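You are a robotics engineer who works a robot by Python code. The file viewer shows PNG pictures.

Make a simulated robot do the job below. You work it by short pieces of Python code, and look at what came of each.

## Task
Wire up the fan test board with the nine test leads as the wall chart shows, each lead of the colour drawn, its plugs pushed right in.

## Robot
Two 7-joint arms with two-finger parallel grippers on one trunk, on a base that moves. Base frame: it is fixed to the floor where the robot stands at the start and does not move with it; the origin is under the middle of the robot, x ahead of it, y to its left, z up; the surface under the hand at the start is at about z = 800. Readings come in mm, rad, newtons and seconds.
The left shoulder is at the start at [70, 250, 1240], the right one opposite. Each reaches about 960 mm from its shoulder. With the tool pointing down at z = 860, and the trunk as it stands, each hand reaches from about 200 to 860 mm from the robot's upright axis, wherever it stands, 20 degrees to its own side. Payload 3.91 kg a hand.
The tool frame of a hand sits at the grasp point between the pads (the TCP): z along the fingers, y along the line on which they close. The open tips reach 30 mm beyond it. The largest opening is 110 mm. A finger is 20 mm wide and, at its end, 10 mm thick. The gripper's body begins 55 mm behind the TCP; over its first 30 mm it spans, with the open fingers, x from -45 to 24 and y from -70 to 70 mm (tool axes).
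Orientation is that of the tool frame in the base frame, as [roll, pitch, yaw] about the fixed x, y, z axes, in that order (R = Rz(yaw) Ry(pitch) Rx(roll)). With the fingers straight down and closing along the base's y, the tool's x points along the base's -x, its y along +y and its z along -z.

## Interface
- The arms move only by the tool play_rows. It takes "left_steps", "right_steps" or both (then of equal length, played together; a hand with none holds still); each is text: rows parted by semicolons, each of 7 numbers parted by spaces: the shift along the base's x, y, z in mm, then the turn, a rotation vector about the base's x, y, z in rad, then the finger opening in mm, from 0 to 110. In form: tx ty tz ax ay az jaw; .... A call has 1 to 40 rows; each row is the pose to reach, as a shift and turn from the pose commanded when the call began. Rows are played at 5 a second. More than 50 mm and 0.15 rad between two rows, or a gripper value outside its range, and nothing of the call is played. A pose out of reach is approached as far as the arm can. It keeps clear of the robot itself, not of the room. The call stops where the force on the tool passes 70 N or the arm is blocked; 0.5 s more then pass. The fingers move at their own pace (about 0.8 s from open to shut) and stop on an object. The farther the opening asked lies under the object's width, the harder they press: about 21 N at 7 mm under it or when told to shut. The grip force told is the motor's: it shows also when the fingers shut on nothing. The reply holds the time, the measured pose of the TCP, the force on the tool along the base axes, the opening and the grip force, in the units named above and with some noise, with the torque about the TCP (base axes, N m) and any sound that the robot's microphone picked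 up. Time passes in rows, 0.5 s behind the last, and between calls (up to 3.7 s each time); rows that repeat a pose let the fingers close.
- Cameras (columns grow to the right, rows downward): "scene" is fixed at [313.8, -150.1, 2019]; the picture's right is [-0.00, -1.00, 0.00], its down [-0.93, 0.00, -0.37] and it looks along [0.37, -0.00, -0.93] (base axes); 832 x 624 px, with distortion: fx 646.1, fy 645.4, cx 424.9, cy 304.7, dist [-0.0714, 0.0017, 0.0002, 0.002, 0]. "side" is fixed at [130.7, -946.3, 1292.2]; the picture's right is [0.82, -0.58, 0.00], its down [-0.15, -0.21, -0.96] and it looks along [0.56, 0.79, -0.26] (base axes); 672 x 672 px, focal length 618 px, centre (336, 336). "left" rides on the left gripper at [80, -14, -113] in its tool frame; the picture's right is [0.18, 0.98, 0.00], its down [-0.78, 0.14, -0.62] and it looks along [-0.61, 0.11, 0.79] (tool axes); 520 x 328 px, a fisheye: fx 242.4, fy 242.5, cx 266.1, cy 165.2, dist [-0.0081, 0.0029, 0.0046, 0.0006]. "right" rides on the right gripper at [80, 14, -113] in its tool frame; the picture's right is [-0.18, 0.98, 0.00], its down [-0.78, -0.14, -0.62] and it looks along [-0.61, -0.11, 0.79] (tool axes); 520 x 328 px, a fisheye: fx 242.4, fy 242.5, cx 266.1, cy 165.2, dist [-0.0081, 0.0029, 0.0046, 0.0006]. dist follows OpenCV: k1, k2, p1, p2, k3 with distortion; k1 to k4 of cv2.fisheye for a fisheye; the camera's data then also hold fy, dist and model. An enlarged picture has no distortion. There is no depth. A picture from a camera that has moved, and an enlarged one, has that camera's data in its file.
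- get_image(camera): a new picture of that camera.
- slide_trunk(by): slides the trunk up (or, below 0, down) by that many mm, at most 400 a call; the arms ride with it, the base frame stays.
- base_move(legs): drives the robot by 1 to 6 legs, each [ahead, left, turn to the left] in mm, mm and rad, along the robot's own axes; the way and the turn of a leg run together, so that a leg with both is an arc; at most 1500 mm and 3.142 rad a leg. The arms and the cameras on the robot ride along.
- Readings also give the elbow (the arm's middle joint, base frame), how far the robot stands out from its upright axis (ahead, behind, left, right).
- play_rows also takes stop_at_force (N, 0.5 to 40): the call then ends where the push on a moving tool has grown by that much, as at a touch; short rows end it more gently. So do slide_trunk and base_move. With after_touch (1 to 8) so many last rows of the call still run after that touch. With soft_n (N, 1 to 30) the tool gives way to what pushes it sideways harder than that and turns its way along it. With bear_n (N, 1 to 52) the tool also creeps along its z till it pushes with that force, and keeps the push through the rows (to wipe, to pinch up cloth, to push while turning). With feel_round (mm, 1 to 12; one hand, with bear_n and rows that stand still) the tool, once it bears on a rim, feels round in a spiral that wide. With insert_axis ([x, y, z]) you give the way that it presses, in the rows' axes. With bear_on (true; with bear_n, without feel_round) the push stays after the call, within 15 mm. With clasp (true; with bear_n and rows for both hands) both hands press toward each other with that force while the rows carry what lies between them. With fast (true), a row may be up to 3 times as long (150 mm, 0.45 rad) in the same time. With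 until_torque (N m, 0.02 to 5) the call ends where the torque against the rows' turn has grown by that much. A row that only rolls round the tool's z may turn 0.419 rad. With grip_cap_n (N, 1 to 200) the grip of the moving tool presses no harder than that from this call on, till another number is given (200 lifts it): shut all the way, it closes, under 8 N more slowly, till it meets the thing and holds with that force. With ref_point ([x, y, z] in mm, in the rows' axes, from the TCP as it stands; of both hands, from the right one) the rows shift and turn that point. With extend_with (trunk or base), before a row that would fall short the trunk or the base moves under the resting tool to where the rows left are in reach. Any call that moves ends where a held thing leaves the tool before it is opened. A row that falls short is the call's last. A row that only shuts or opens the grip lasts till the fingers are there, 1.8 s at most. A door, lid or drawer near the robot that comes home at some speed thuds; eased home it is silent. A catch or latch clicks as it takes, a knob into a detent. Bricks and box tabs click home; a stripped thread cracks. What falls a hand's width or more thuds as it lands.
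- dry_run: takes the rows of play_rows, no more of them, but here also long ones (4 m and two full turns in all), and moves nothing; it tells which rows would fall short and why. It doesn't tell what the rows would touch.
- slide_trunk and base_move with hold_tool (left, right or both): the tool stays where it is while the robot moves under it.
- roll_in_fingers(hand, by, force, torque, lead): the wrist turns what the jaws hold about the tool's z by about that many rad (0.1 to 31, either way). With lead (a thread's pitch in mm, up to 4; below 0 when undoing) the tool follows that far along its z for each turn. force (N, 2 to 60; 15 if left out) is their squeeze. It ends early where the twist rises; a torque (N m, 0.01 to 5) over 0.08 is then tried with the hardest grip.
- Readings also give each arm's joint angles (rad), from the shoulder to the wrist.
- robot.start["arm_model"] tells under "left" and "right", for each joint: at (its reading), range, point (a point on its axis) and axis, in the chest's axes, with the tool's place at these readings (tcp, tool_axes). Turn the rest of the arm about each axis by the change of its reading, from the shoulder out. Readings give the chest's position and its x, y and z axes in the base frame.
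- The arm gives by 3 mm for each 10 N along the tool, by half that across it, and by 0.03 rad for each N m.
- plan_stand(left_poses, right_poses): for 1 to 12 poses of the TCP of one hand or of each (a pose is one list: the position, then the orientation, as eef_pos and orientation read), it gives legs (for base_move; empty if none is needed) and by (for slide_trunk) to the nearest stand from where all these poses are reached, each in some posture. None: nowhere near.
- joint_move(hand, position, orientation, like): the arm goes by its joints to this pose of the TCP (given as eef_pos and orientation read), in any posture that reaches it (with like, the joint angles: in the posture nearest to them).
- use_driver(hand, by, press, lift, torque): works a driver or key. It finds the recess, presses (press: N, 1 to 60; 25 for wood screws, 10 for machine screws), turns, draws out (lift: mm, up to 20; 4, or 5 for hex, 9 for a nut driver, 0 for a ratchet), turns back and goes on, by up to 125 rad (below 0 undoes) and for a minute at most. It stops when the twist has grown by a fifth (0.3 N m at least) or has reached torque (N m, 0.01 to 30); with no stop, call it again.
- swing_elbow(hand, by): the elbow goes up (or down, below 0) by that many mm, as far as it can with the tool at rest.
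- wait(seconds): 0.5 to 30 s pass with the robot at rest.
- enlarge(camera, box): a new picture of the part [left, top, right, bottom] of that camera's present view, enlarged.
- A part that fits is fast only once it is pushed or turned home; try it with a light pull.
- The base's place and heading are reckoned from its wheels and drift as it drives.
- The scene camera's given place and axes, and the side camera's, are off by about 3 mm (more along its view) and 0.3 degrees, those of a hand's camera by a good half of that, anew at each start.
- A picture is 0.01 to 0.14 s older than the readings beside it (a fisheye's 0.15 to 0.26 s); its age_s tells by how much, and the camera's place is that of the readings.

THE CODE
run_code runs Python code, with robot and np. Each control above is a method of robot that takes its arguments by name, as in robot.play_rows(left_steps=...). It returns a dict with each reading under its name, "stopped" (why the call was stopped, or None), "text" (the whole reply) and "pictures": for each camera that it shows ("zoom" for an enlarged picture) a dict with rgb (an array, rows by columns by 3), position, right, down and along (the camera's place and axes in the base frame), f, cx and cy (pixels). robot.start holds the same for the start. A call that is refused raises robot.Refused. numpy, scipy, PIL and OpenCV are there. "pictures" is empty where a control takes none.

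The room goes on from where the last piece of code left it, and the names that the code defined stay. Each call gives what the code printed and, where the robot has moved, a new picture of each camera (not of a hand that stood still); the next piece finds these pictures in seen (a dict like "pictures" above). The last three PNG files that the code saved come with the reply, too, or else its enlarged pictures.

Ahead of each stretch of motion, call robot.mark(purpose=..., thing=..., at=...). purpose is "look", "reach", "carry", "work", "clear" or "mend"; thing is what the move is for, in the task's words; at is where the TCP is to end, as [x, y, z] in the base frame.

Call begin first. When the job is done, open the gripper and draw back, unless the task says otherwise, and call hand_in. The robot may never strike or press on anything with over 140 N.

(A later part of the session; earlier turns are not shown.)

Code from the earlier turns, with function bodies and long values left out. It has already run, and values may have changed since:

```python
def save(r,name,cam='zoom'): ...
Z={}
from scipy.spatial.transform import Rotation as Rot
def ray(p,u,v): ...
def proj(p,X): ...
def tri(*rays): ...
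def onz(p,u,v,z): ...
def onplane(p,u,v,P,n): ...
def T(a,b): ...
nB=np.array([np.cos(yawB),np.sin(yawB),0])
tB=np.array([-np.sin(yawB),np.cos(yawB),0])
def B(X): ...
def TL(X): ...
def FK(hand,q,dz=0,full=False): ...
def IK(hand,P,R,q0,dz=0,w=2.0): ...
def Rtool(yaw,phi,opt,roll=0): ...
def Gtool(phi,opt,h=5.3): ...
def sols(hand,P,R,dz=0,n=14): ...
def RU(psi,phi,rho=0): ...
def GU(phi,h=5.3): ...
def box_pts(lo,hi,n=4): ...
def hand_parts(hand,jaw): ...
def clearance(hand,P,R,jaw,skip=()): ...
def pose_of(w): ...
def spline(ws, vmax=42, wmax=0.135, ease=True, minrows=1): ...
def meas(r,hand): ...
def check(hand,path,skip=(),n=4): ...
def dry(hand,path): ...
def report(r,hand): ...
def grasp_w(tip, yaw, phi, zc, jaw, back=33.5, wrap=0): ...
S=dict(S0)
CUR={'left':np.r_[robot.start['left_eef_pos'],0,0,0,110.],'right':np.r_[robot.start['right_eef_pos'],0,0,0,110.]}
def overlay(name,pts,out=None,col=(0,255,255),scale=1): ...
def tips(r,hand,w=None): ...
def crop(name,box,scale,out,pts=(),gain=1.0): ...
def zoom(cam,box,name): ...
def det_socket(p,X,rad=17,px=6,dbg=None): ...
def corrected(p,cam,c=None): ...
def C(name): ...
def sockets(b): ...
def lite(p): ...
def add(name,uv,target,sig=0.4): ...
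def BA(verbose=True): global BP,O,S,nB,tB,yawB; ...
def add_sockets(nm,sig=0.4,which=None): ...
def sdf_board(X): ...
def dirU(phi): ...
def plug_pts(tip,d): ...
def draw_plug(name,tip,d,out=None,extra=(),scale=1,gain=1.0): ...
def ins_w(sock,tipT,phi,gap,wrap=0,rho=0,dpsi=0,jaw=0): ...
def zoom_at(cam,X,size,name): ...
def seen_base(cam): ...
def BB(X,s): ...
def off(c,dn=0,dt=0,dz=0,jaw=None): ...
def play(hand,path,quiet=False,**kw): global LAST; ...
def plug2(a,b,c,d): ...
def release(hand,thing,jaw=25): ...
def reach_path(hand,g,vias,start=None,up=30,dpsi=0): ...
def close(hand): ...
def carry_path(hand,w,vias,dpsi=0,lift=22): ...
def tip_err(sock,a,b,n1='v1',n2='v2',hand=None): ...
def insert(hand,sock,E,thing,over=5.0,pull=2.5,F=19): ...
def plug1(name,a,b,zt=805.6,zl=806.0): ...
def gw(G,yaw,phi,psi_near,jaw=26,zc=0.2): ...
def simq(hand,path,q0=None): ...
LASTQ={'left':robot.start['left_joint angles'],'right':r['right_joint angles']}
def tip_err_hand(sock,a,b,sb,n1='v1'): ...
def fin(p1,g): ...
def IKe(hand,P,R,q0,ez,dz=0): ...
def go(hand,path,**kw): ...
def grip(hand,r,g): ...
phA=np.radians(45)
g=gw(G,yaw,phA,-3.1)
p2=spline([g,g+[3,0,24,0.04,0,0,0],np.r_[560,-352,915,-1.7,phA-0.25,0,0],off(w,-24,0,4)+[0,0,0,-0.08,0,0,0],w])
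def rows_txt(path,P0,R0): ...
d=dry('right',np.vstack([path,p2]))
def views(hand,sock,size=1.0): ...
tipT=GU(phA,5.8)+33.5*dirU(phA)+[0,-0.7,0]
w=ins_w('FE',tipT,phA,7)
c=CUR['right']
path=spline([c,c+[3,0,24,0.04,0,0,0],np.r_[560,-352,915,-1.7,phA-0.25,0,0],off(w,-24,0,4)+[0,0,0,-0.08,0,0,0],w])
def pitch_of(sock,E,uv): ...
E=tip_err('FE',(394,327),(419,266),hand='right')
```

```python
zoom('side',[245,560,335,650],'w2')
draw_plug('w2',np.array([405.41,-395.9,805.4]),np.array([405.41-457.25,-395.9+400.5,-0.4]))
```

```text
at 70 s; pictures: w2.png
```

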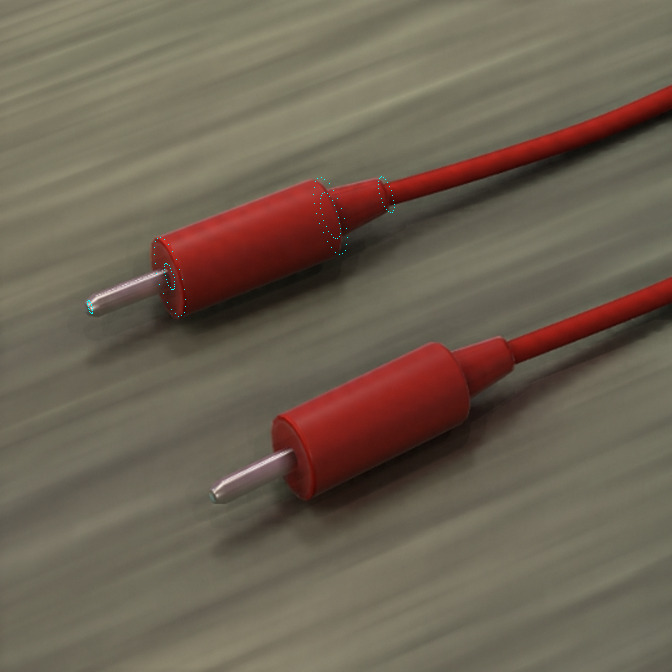

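```python
CUR['right'][1]+=0.8
G,yaw=np.array([438.8,-398.86]),np.radians(174.9)
phB=-np.radians(47)
g=gw(G,yaw,phB,0); print(g)
c=off(CUR['right'],1.5,0,0,25)
path=fin(spline([c,off(c,-30,0,22),np.r_[590,-355,930,(c[3]+g[3])/2,0.0,0,26],g+[14,6,52,0,0.1,0,0],g+[0,0,17,0,0,0,0]]),g); print(len(path)); check('right',path[1:],n=4)
tipT=GU(phB,5.3)+34*dirU(phB)
w=ins_w('REG_IN',tipT,phB,7,wrap=-1); print(clearance('right',*pose_of(off(w,21)),11)[:4])
p2=spline([g,g+[3,0,24,-0.04,0,0,0],np.r_[570,-280,925,-1.65,phB+0.35,0,0],off(w,-26,-2,8)+[0,0,0,0.08,0,0,0],w]); check('right',p2)
print(simq('right',np.vstack([path,p2]))[::4])
d=dry('right',np.vstack([path,p2]))
if 'every row' in d['text']:
    release('right','green lead plug in FAN E')
    robot.mark(purpose='reach',thing='third red lead, first plug',at=g[:3].tolist())
    r=go('right',path); r=grip('right',r,g)
```

```text
[ 453.86 -400.2   827.97   -0.09   -0.82    0.     26.  ]
19
clear: [(0.2, 'fing', 'table', 17), (21.5, 'fing', 'plug FE', 0), (24.4, 'fing', 'plug RUN', 0), (33.8, 'box', 'shaft', 0)]
[(6.4, 'fing', 'face'), (19.6, 'fing', 'plug REG_OUT'), (22.3, 'cam', 'knob'), (28.8, 'cam', 'reg')]
clear: [(14.3, 'fing', 'table', 0), (25.1, 'fing', 'plug REG_OUT', 26), (27.4, 'fing', 'face', 26), (38.9, 'cam', 'knob', 26)]
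[[ 1.61  0.77 -2.17  1.62 -2.56  0.72 -1.55  0.02]
 [ 1.79  0.88 -2.25  1.77 -1.97  0.83 -1.98  0.16]
 [ 1.79  0.91 -2.21  1.66 -1.4   1.17 -2.41  0.06]
 [ 1.68  0.9  -2.25  1.56 -1.11  1.48 -2.58  0.04]
 [ 1.52  0.84 -2.28  1.41 -1.02  1.55 -2.69  0.01]
 [ 1.57  0.88 -2.26  1.43 -0.97  1.56 -2.62  0.02]
 [ 1.66  0.97 -2.22  1.53 -0.85  1.33 -2.2   0.05]
 [ 1.75  0.99 -2.25  1.66 -0.89  1.   -1.66  0.08]
 [ 1.85  0.9  -2.37  1.74 -0.99  0.67 -1.03  0.11]
 [ 1.93  0.74 -2.55  1.8  -1.29  0.26 -0.18  0.84]
 [ 1.55  0.81 -2.04  1.84 -2.46  0.63  1.14  0.21]
 [ 1.39  0.61 -1.88  1.65 -2.67  0.99  1.58  0.03]]
dry: every row is in reach
t 74.8 stopped None | P [ 454.1 -399.4  828.5] err [0.24 0.8  0.53] rot err mrad [-0.24 -7.31  0.99] F [-0.2, 0.4, -0.4] M [0.0, -0.01, 0.0] w 25.2 g 0.1
   q [1.419, 0.89, -2.107, 1.424, -1.124, 1.604, -2.642] elbow [327.5, -551.1, 1188.8] trunk [-671.0, 269.0]
   > right joints allow a turn about the tool's z of: [5.76, -0.349]
t 75.5 stopped None | P [ 454.2 -399.   828.3] err [0.34 1.2  0.33] rot err mrad [ 0.63 -5.38  3.26] F [-0.2, 0.5, -0.2] M [0.01, -0.02, -0.02] w 10.6 g 21.4
   q [1.419, 0.89, -2.107, 1.424, -1.124, 1.604, -2.642] elbow [331.7, -551.8, 1188.8] trunk [-671.0, 269.0]
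   > right joints allow a turn about the tool's z of: [5.76, -0.349]
at 76 s; pictures: scene, right, side, k2.png
```

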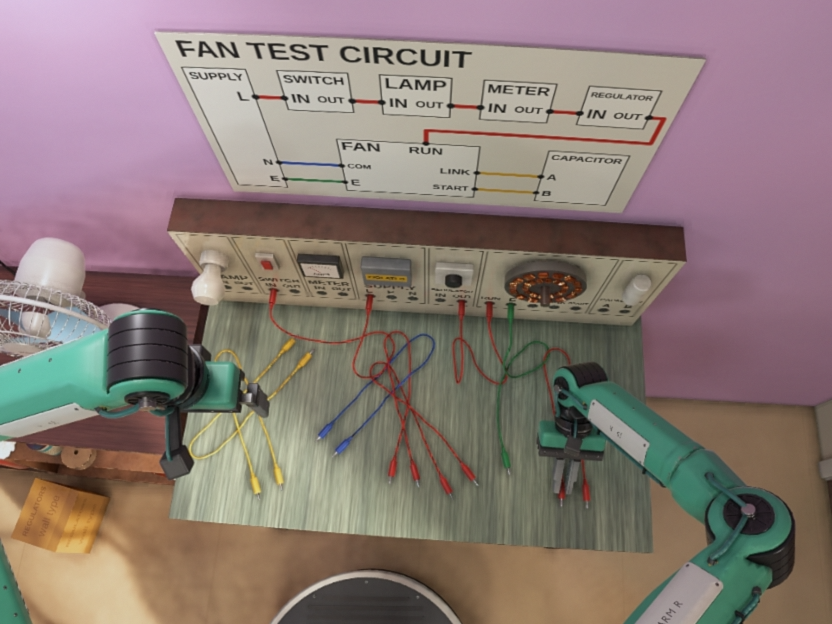

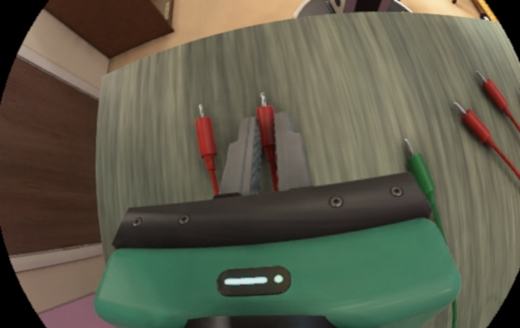

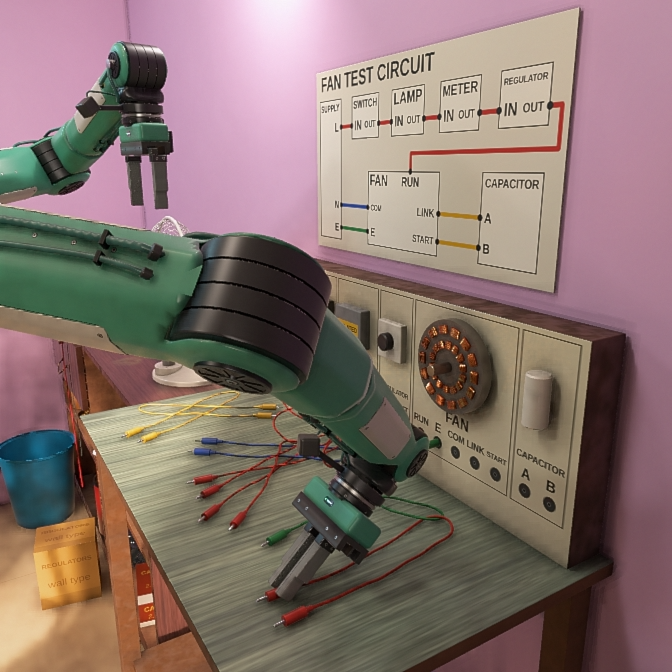

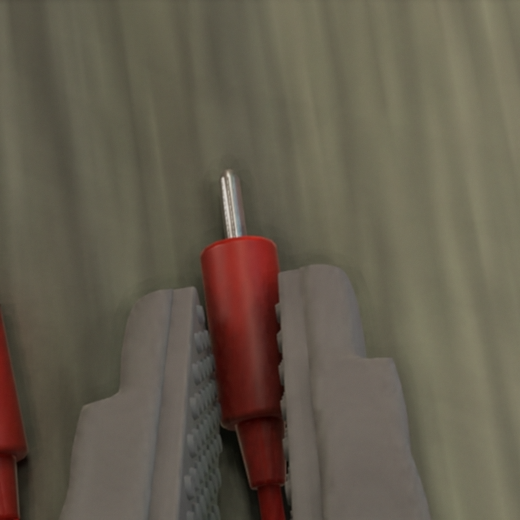

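```python
def inhandB(r,hand,uv,uv2=None,name='k2'):
    P,R=meas(r,hand); q=C(name)
    Pq=np.array(Z[name]['position']); 
    X=onz(q,*uv,805.6); t=R.T@(X-P); print('tipT',t)
    if uv2:
        X2=onz(q,*uv2,805.9); dd=R.T@(X-X2); print('yaw in hand (tool y)',np.degrees(np.arcsin(dd[1]/np.linalg.norm(dd))),'len',np.linalg.norm(dd))
    return t
tipT=inhandB(r,'right',(228,170),(269,485))
w=ins_w('REG_IN',tipT,phB,7,wrap=-1); c=CUR['right']
path=spline([c,c+[3,0,24,-0.04,0,0,0],np.r_[545,-310,925,-1.3,-0.36,0,0],np.r_[630,-225,925,-2.45,-0.34,0,0],off(w,-26,-2,7)+[0,0,0,0.08,0.08,0,0],w]); check('right',path); print(len(path))
print(simq('right',path)[::3])
robot.mark(purpose='carry',thing='red lead plug to REGULATOR IN',at=off(w,21)[:3].tolist())
r=go('right',path); views('right','REG_IN')
```

```text
tipT [18.36 -0.31 52.57]
yaw in hand (tool y) -0.1375147835114114 len 52.14972883455571
clear: [(14.4, 'fing', 'table', 0), (24.7, 'fing', 'plug REG_OUT', 27), (29.2, 'fing', 'face', 27), (40.6, 'cam', 'knob', 27)]
28
[[ 1.43  0.89 -2.1   1.41 -1.1   1.63 -2.64  0.01]
 [ 1.52  0.99 -2.05  1.51 -1.02  1.51 -2.36  0.05]
 [ 1.59  1.05 -2.03  1.64 -1.06  1.29 -1.97  0.07]
 [ 1.65  1.04 -2.05  1.73 -1.18  1.09 -1.49  0.08]
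 [ 1.68  0.98 -2.08  1.75 -1.26  0.94 -1.02  0.08]
 [ 1.71  0.91 -2.12  1.76 -1.39  0.81 -0.49  0.11]
 [ 1.73  0.8  -2.16  1.74 -1.58  0.75  0.11  0.13]
 [ 1.7   0.71 -2.14  1.72 -1.85  0.74  0.74  0.18]
 [ 1.55  0.65 -2.02  1.72 -2.38  0.86  1.38  0.15]
 [ 1.45  0.57 -1.97  1.61 -2.65  0.97  1.66  0.02]]
t 82.1 stopped None | P [ 724.1 -175.6  897.1] err [1.55 0.26 0.36] rot err mrad [4.86 4.99 0.83] F [-0.5, -0.7, -0.2] M [0.02, -0.01, 0.01] w 11.0 g 20.7
   q [1.484, 0.576, -1.99, 1.634, -2.63, 0.974, 1.674] elbow [412.9, -450.7, 1195.7] trunk [-671.0, 269.0]
   > right joints allow a turn about the tool's z of: [1.92, -5.061]
at 82 s; pictures: scene, right, side, v1.png, v2.png, v3.png
```

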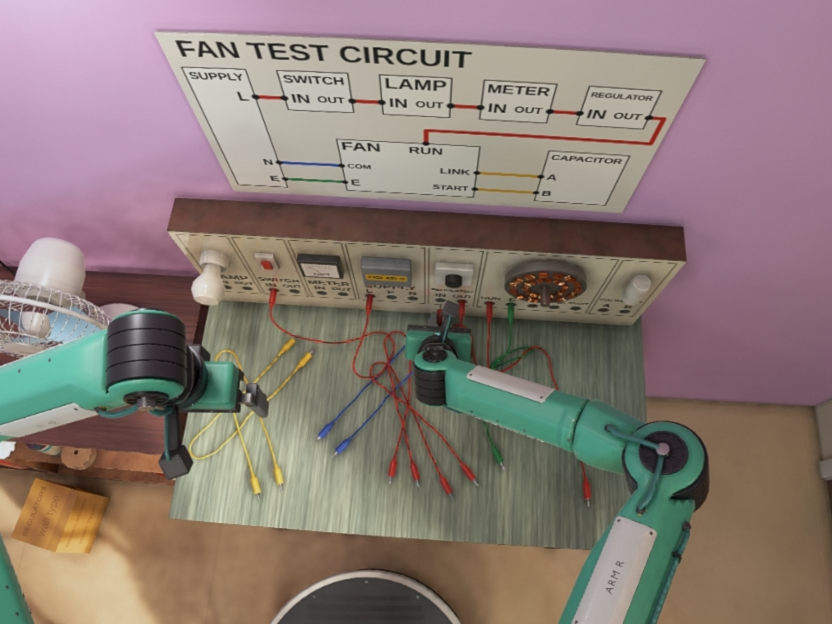

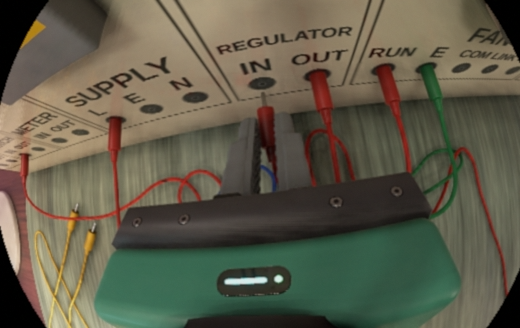

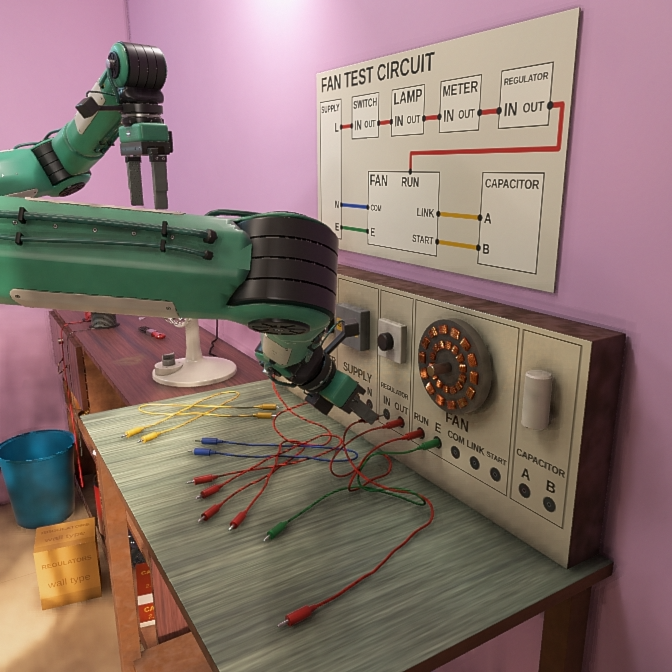

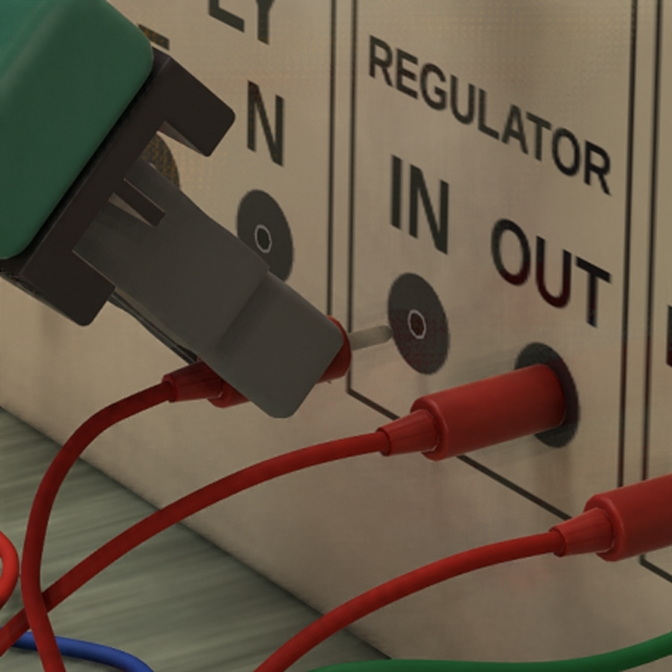

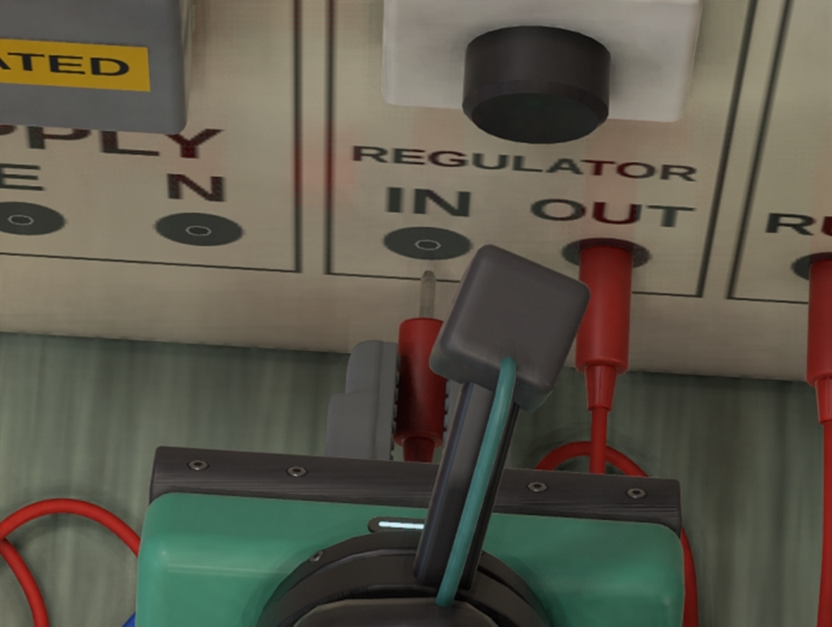

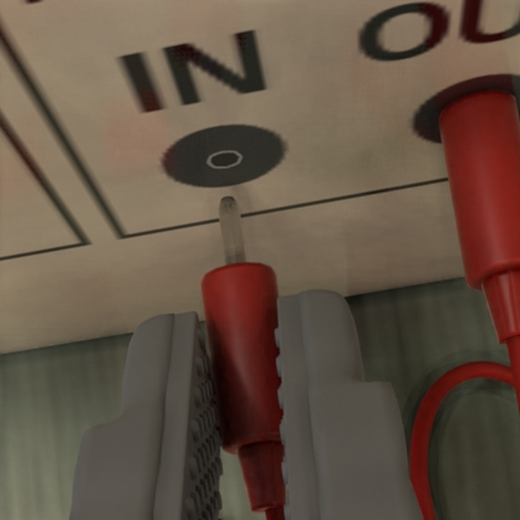

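```python
E1=tip_err('REG_IN',(392,331),(429,270),hand='right'); E2=tip_err_hand('REG_IN',(392,331),(228,196),(224.5,159)); E=(E1+E2)/2; pitch_of('REG_IN',E,(167,388))
if np.abs(E[1:]).max()<3 and np.abs(E1-E2)[1:].max()<1.3: r=insert('right','REG_IN',E,'push red plug into REGULATOR IN'); LASTQ['right']=r['right_joint angles']
zoom('side',[230,420,450,640],'w')
```

```text
tip vs socket (n,t,z) [-6.78 -0.74  0.25] res 0.01
 tip in commanded tool [18.69  0.43 52.56] assumed [18.36 -0.31 52.57]
by hand cam [-6.28  0.16 -0.23] res 0.14 du [ 0.   -1.61]
len 52.3 pitch deg -0.0
t 85.2 stopped None | P [ 744.8 -176.7  897.3] err [4.24 0.06 0.57] rot err mrad [ 3.22  1.09 -0.62] F [6.1, 0.0, -1.8] M [-0.02, -0.07, 0.0] w 11.0 g 21.5
   q [1.482, 0.55, -1.99, 1.564, -2.613, 0.934, 1.653] elbow [418.3, -445.9, 1198.5] trunk [-671.0, 269.0]
   > right joints allow a turn about the tool's z of: [1.92, -5.061]
   > heard: snap
advance 22.25706611730618 home 20.52929676020249
at 85 s; pictures: scene, right, side, v1.png, v2.png, w.png
```

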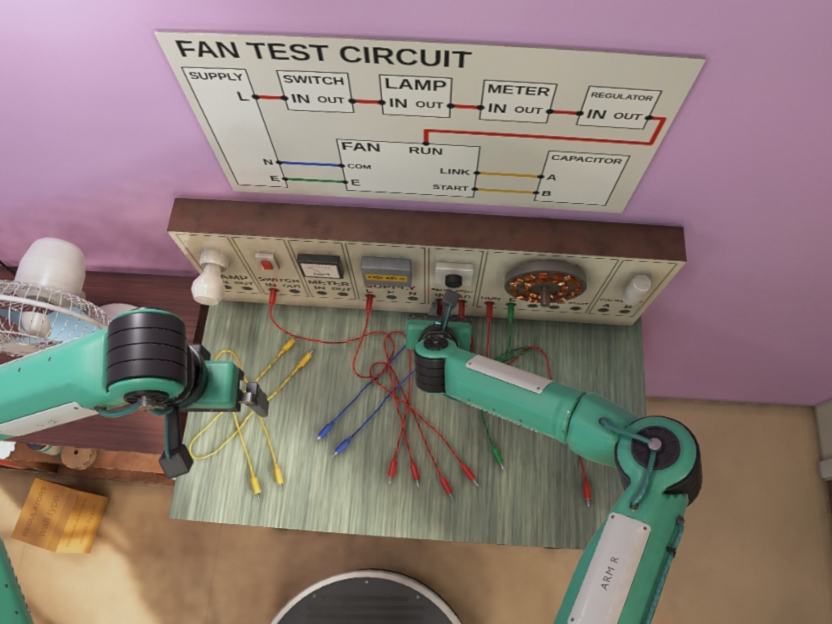

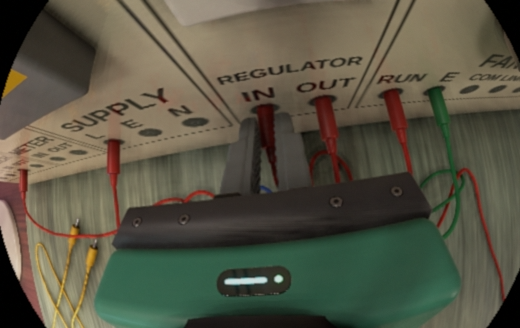

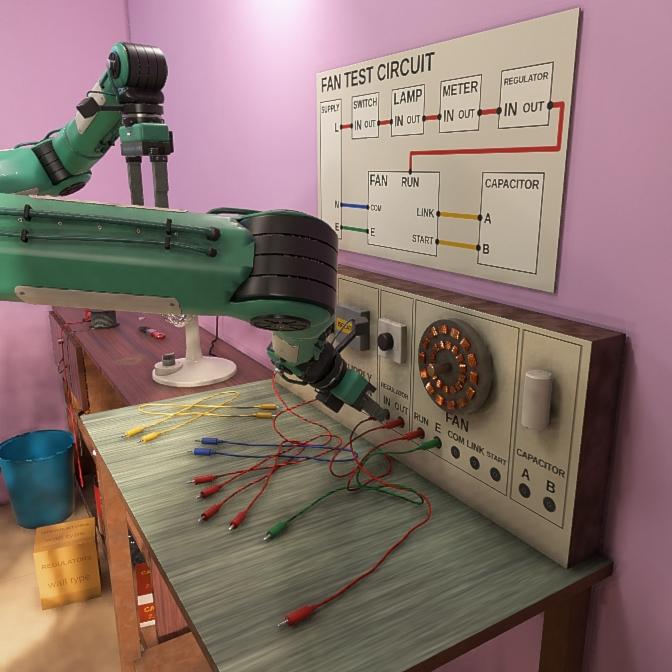

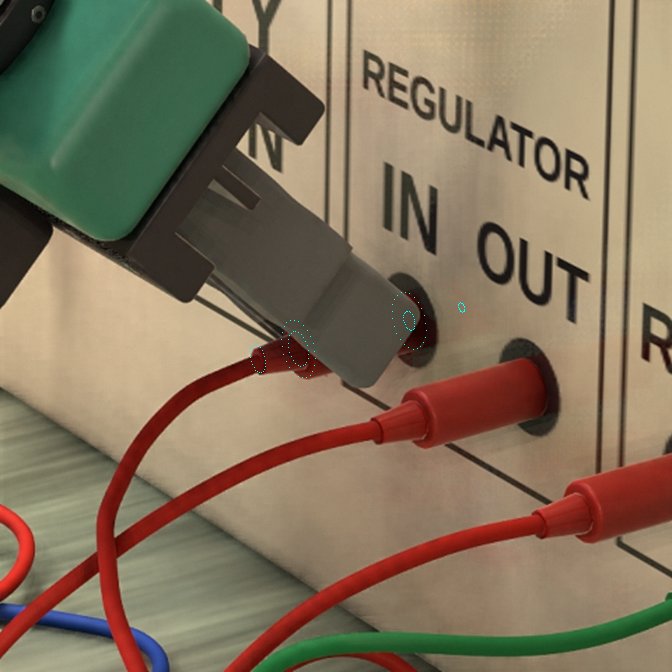

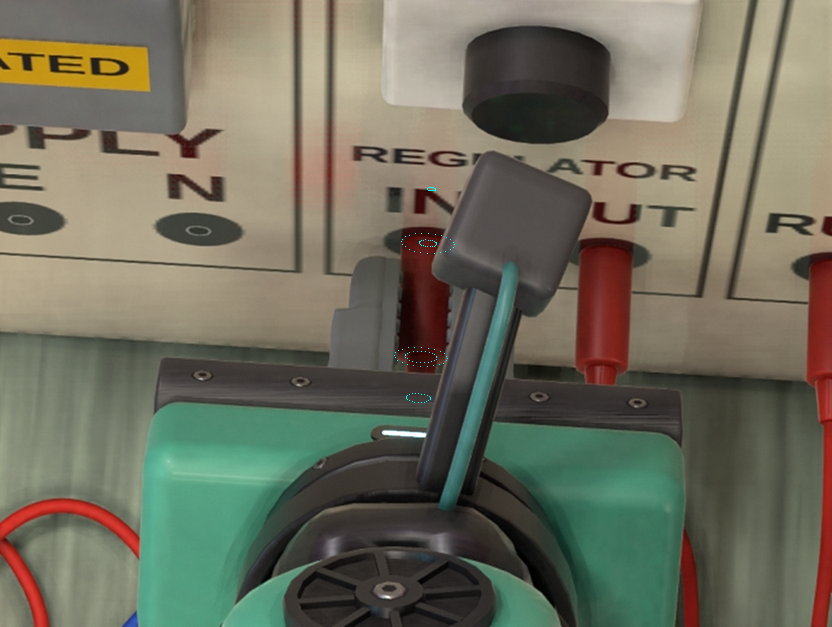

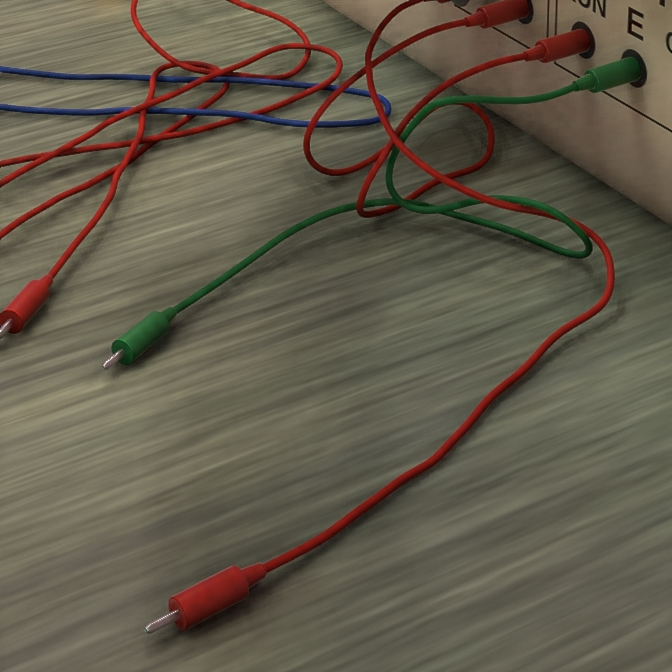

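```python
zoom('side',[235,490,315,570],'w2'); zoom('scene',[455,420,535,480],'w1')
```

```text
at 85 s; pictures: w2.png, w1.png
```

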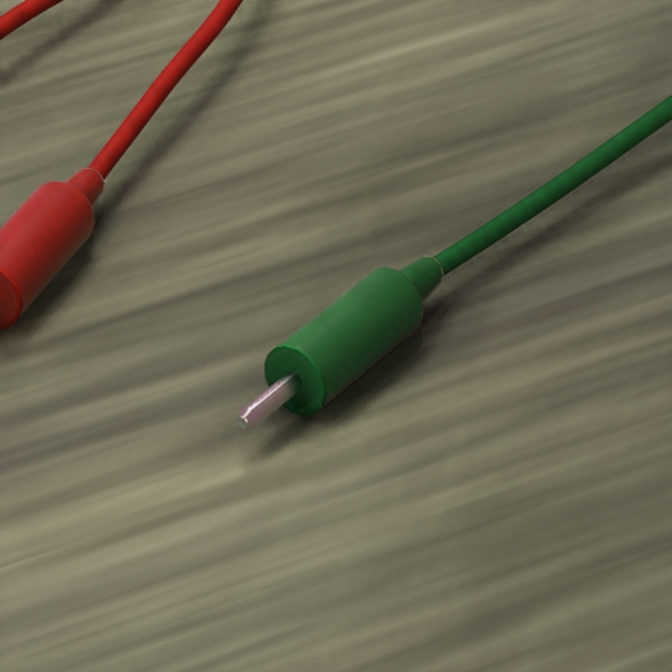

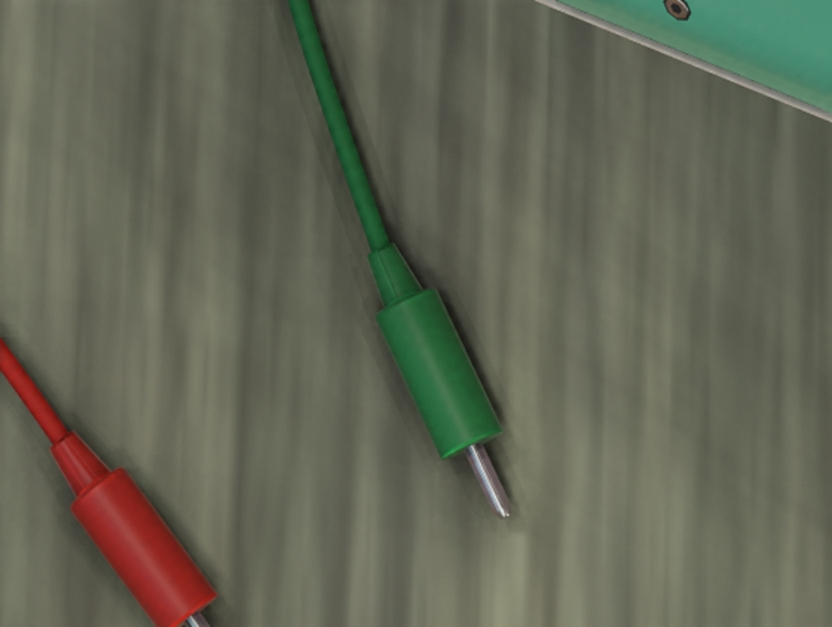

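```python
def Gof(tp,tl):
    d=(tp-tl)/np.linalg.norm(tp-tl); return ((tp+tl)/2-7.5*d)[:2]
tp,tl,yaw=plug2(('w1',506,516),('w2',241,424),('w1',381,249),('w2',437,266)); G=Gof(tp,tl)
phA=np.radians(40)
g=gw(G,yaw,phA,-3.0); print(g)
c=off(CUR['right'],1.5,0,0,25)
path=fin(spline([c,off(c,-30,0,24),np.r_[600,-220,930,(c[3]+g[3])/2,0.0,0,26],g+[12,6,55,0,-0.1,0,0],g+[0,0,17,0,0,0,0]]),g); print(len(path)); check('right',path[1:],n=4)
tipT=GU(phA,5.3)+34*dirU(phA)+[0,-0.4,0]
w=ins_w('E',tipT,phA,7); print(clearance('right',*pose_of(off(w,21)),11)[:4])
def carryA(c,w): return spline([c,c+[3,0,24,0.04,0,0,0],np.r_[(c[0]+w[0])/2-15,(c[1]+w[1])/2-10,918,(c[3]+w[3])/2,0.42,0,0],off(w,-26,-2,7)+[0,0,0,-0.08,0,0,0],w])
p2=carryA(g,w); check('right',p2)
print(simq('right',np.vstack([path,p2]))[::4])
d=dry('right',np.vstack([path,p2]))
if 'every row' in d['text']:
    release('right','red lead plug in REGULATOR IN')
    robot.mark(purpose='reach',thing='green lead, second plug',at=g[:3].tolist())
    r=go('right',path); r=grip('right',r,g)
```

```text
tip [ 471.12 -294.53  805.51] tail [ 518.89 -274.35  806.17] len 51.9 yaw -157.1 [0.38 0.46]
[ 512.62 -277.    829.61   -2.74    0.7     0.     26.  ]
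19
clear: [(0.2, 'fing', 'table', 17), (21.7, 'fing', 'plug REG_IN', 0), (24.6, 'fing', 'plug REG_OUT', 0), (42.2, 'fing', 'face', 0)]
[(4.7, 'fing', 'face'), (17.6, 'box', 'supply'), (19.1, 'fing', 'plug L'), (33.5, 'body', 'supply')]
clear: [(14.6, 'fing', 'table', 0), (24.6, 'fing', 'plug L', 22), (25.7, 'fing', 'face', 22), (38.6, 'box', 'supply', 22)]
[[ 1.49  0.56 -1.99  1.58 -2.61  0.95  1.65  0.01]
 [ 1.61  0.68 -2.01  1.77 -2.11  0.98  1.3   0.12]
 [ 1.63  0.7  -1.97  1.67 -1.54  1.22  0.78  0.07]
 [ 1.57  0.65 -2.03  1.55 -1.32  1.54  0.47  0.04]
 [ 1.45  0.57 -2.09  1.4  -1.29  1.62  0.38  0.01]
 [ 1.5   0.56 -2.09  1.45 -1.31  1.66  0.33  0.01]
 [ 1.6   0.5  -2.09  1.56 -1.52  1.61  0.02  0.02]
 [ 1.65  0.46 -2.08  1.61 -1.68  1.5  -0.37  0.03]
 [ 1.67  0.37 -2.11  1.59 -1.84  1.38 -0.76  0.02]
 [ 1.68  0.27 -2.19  1.6  -2.08  1.22 -1.03  0.02]
 [ 1.67  0.25 -2.26  1.49 -2.28  0.89 -1.33  0.06]]
dry: every row is in reach
t 90.1 stopped None | P [ 513.2 -277.   830.4] err [0.58 0.   0.79] rot err mrad [-1.48  4.66  0.03] F [-0.5, -0.8, 0.4] M [0.0, 0.0, -0.01] w 24.7 g 0.0
   q [1.475, 0.56, -2.138, 1.421, -1.262, 1.588, 0.387] elbow [414.8, -447.6, 1196.1] trunk [-671.0, 269.0]
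   > right joints allow a turn about the tool's z of: [2.618, -3.316]
t 90.9 stopped None | P [ 513.2 -277.1  830.4] err [ 0.58 -0.1   0.79] rot err mrad [-1.48  4.66  0.03] F [0.3, -0.2, -0.4] M [0.02, -0.03, 0.0] w 11.3 g 20.7
   q [1.475, 0.56, -2.138, 1.421, -1.262, 1.588, 0.387] elbow [414.8, -447.6, 1196.1] trunk [-671.0, 269.0]
   > right joints allow a turn about the tool's z of: [2.618, -3.316]
at 91 s; pictures: scene, right, side, k2.png
```

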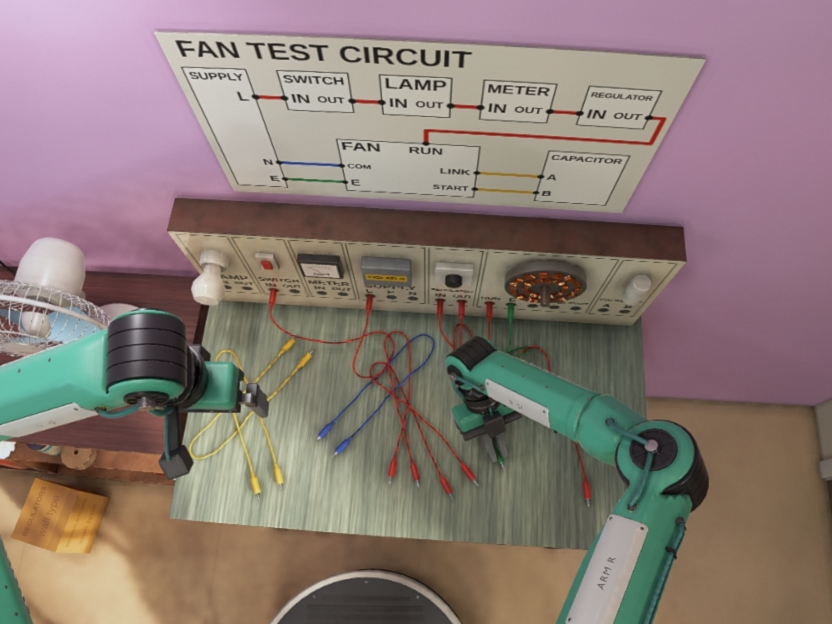

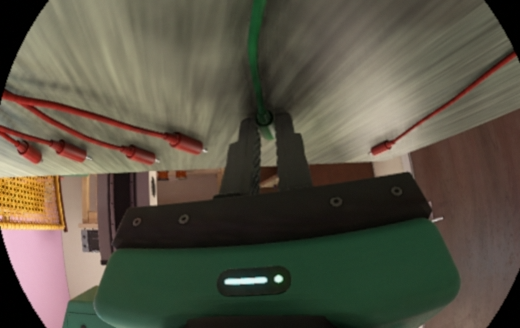

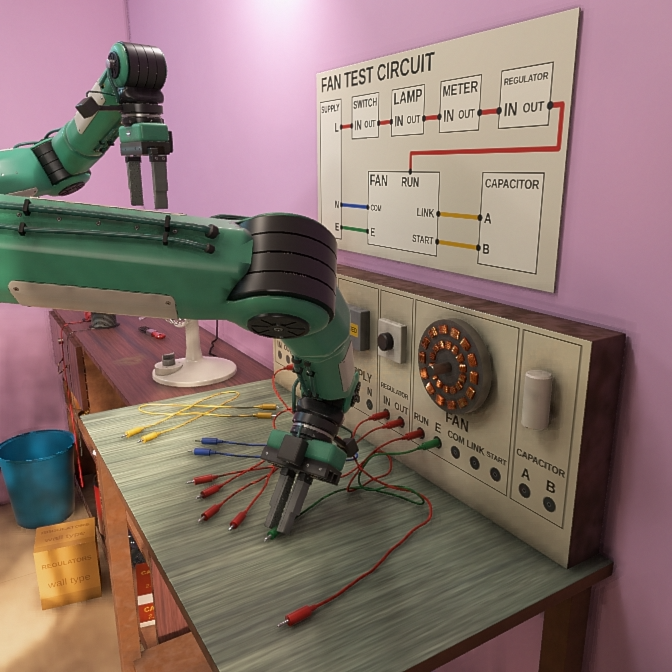

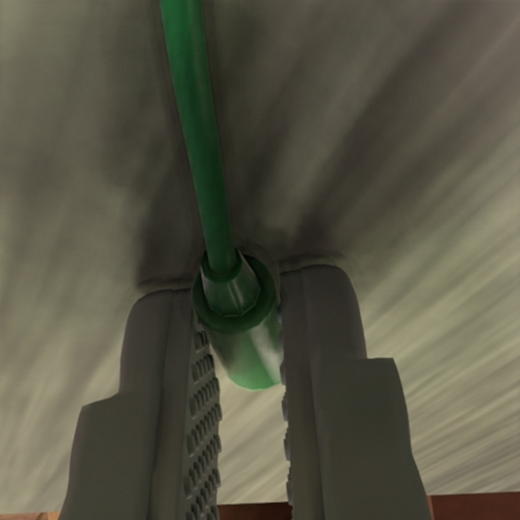

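```python
w=ins_w('E',tipT,phA,8); path=carryA(CUR['right'],w)
robot.mark(purpose='carry',thing='green lead plug to SUPPLY E',at=off(w,22)[:3].tolist())
r=go('right',path); views('right','E')
```

```text
t 96.0 stopped None | P [732.9 -82.4 899.7] err [-0.22 -0.49  1.28] rot err mrad [-1.73 -7.77 -0.6 ] F [0.0, -0.8, 0.1] M [-0.02, -0.03, 0.0] w 11.3 g 20.3
   q [1.662, 0.267, -2.227, 1.487, -2.302, 0.888, -1.37] elbow [460.4, -339.3, 1256.1] trunk [-671.0, 269.0]
   > right joints allow a turn about the tool's z of: [5.061, -1.745]
at 96 s; pictures: scene, right, side, v1.png, v2.png, v3.png
```

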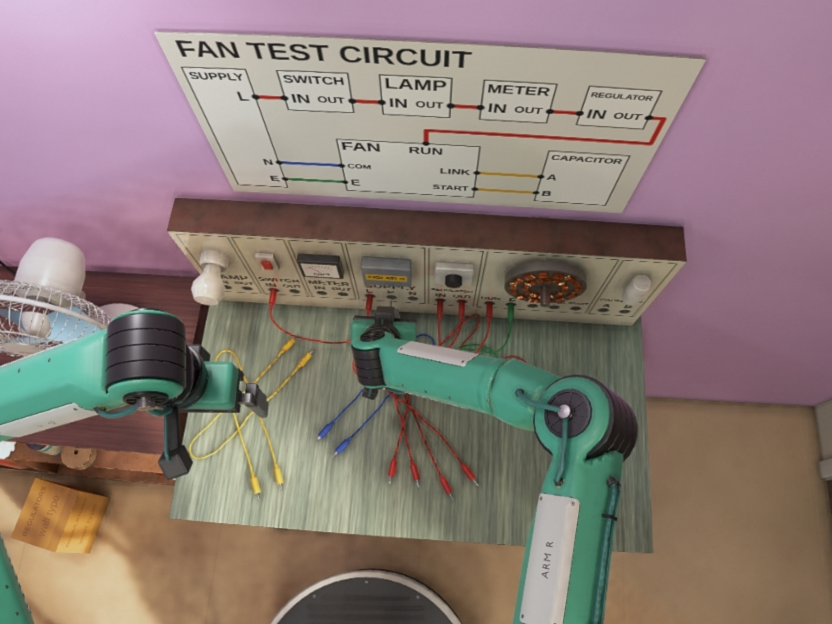

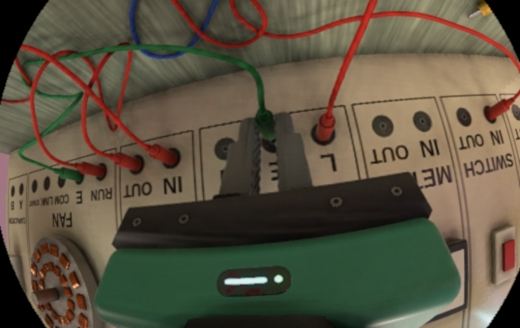

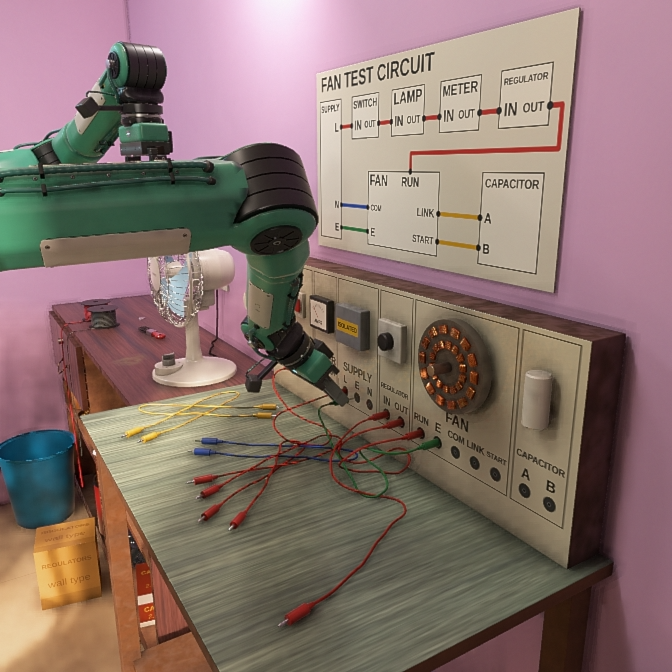

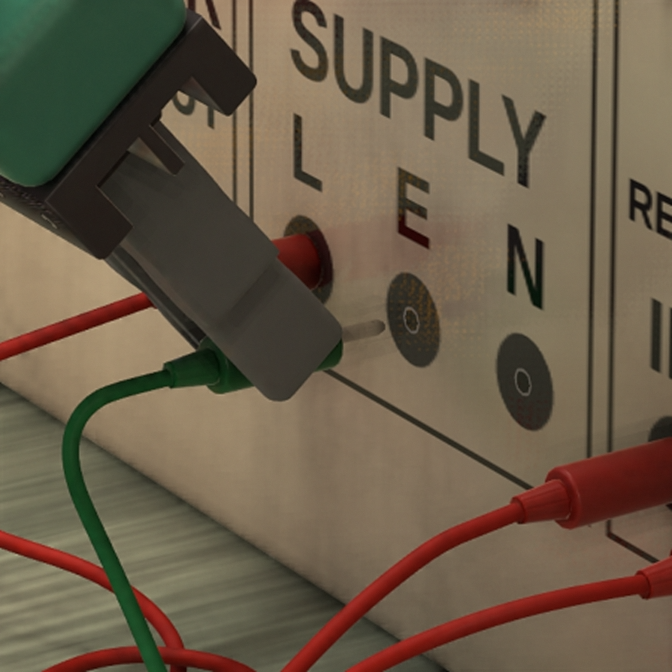

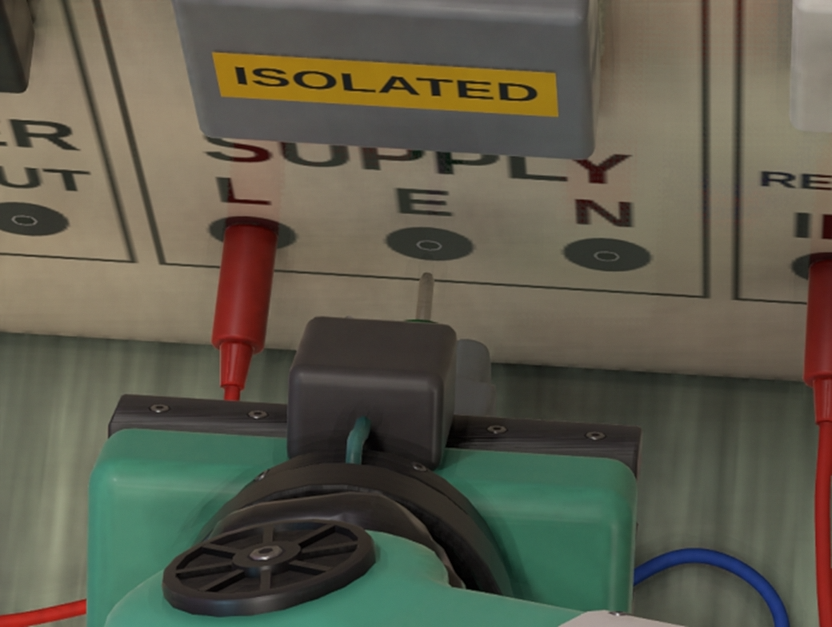

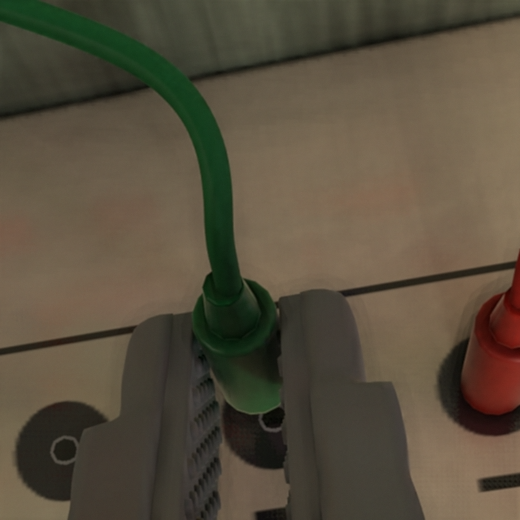

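```python
E=tip_err('E',(385,326),(427,272),hand='right'); pitch_of('E',E,(168,375))
if np.abs(E[1:]).max()<3: r=insert('right','E',E,'push green plug into SUPPLY E'); LASTQ['right']=r['right_joint angles']
zoom('side',[255,565,335,645],'w2')
```

```text
tip vs socket (n,t,z) [-7.15 -0.24  0.09] res 0.12
 tip in commanded tool [-20.16  -0.64  48.27] assumed [-19.45  -0.4   47.79]
len 52.5 pitch deg -0.2
t 99.0 stopped None | P [754.1 -81.4 898.8] err [2.36 1.5  0.48] rot err mrad [  0.43 -11.92   1.46] F [5.1, 0.2, -0.2] M [0.0, -0.06, 0.01] w 11.3 g 21.5
   q [1.649, 0.251, -2.222, 1.412, -2.271, 0.853, -1.424] elbow [461.5, -333.0, 1251.9] trunk [-671.0, 269.0]
   > right joints allow a turn about the tool's z of: [5.061, -1.745]
   > heard: snap
advance 20.90265423997425 home 21.149398565343077
at 99 s; pictures: scene, right, side, v1.png, v2.png, w2.png
```

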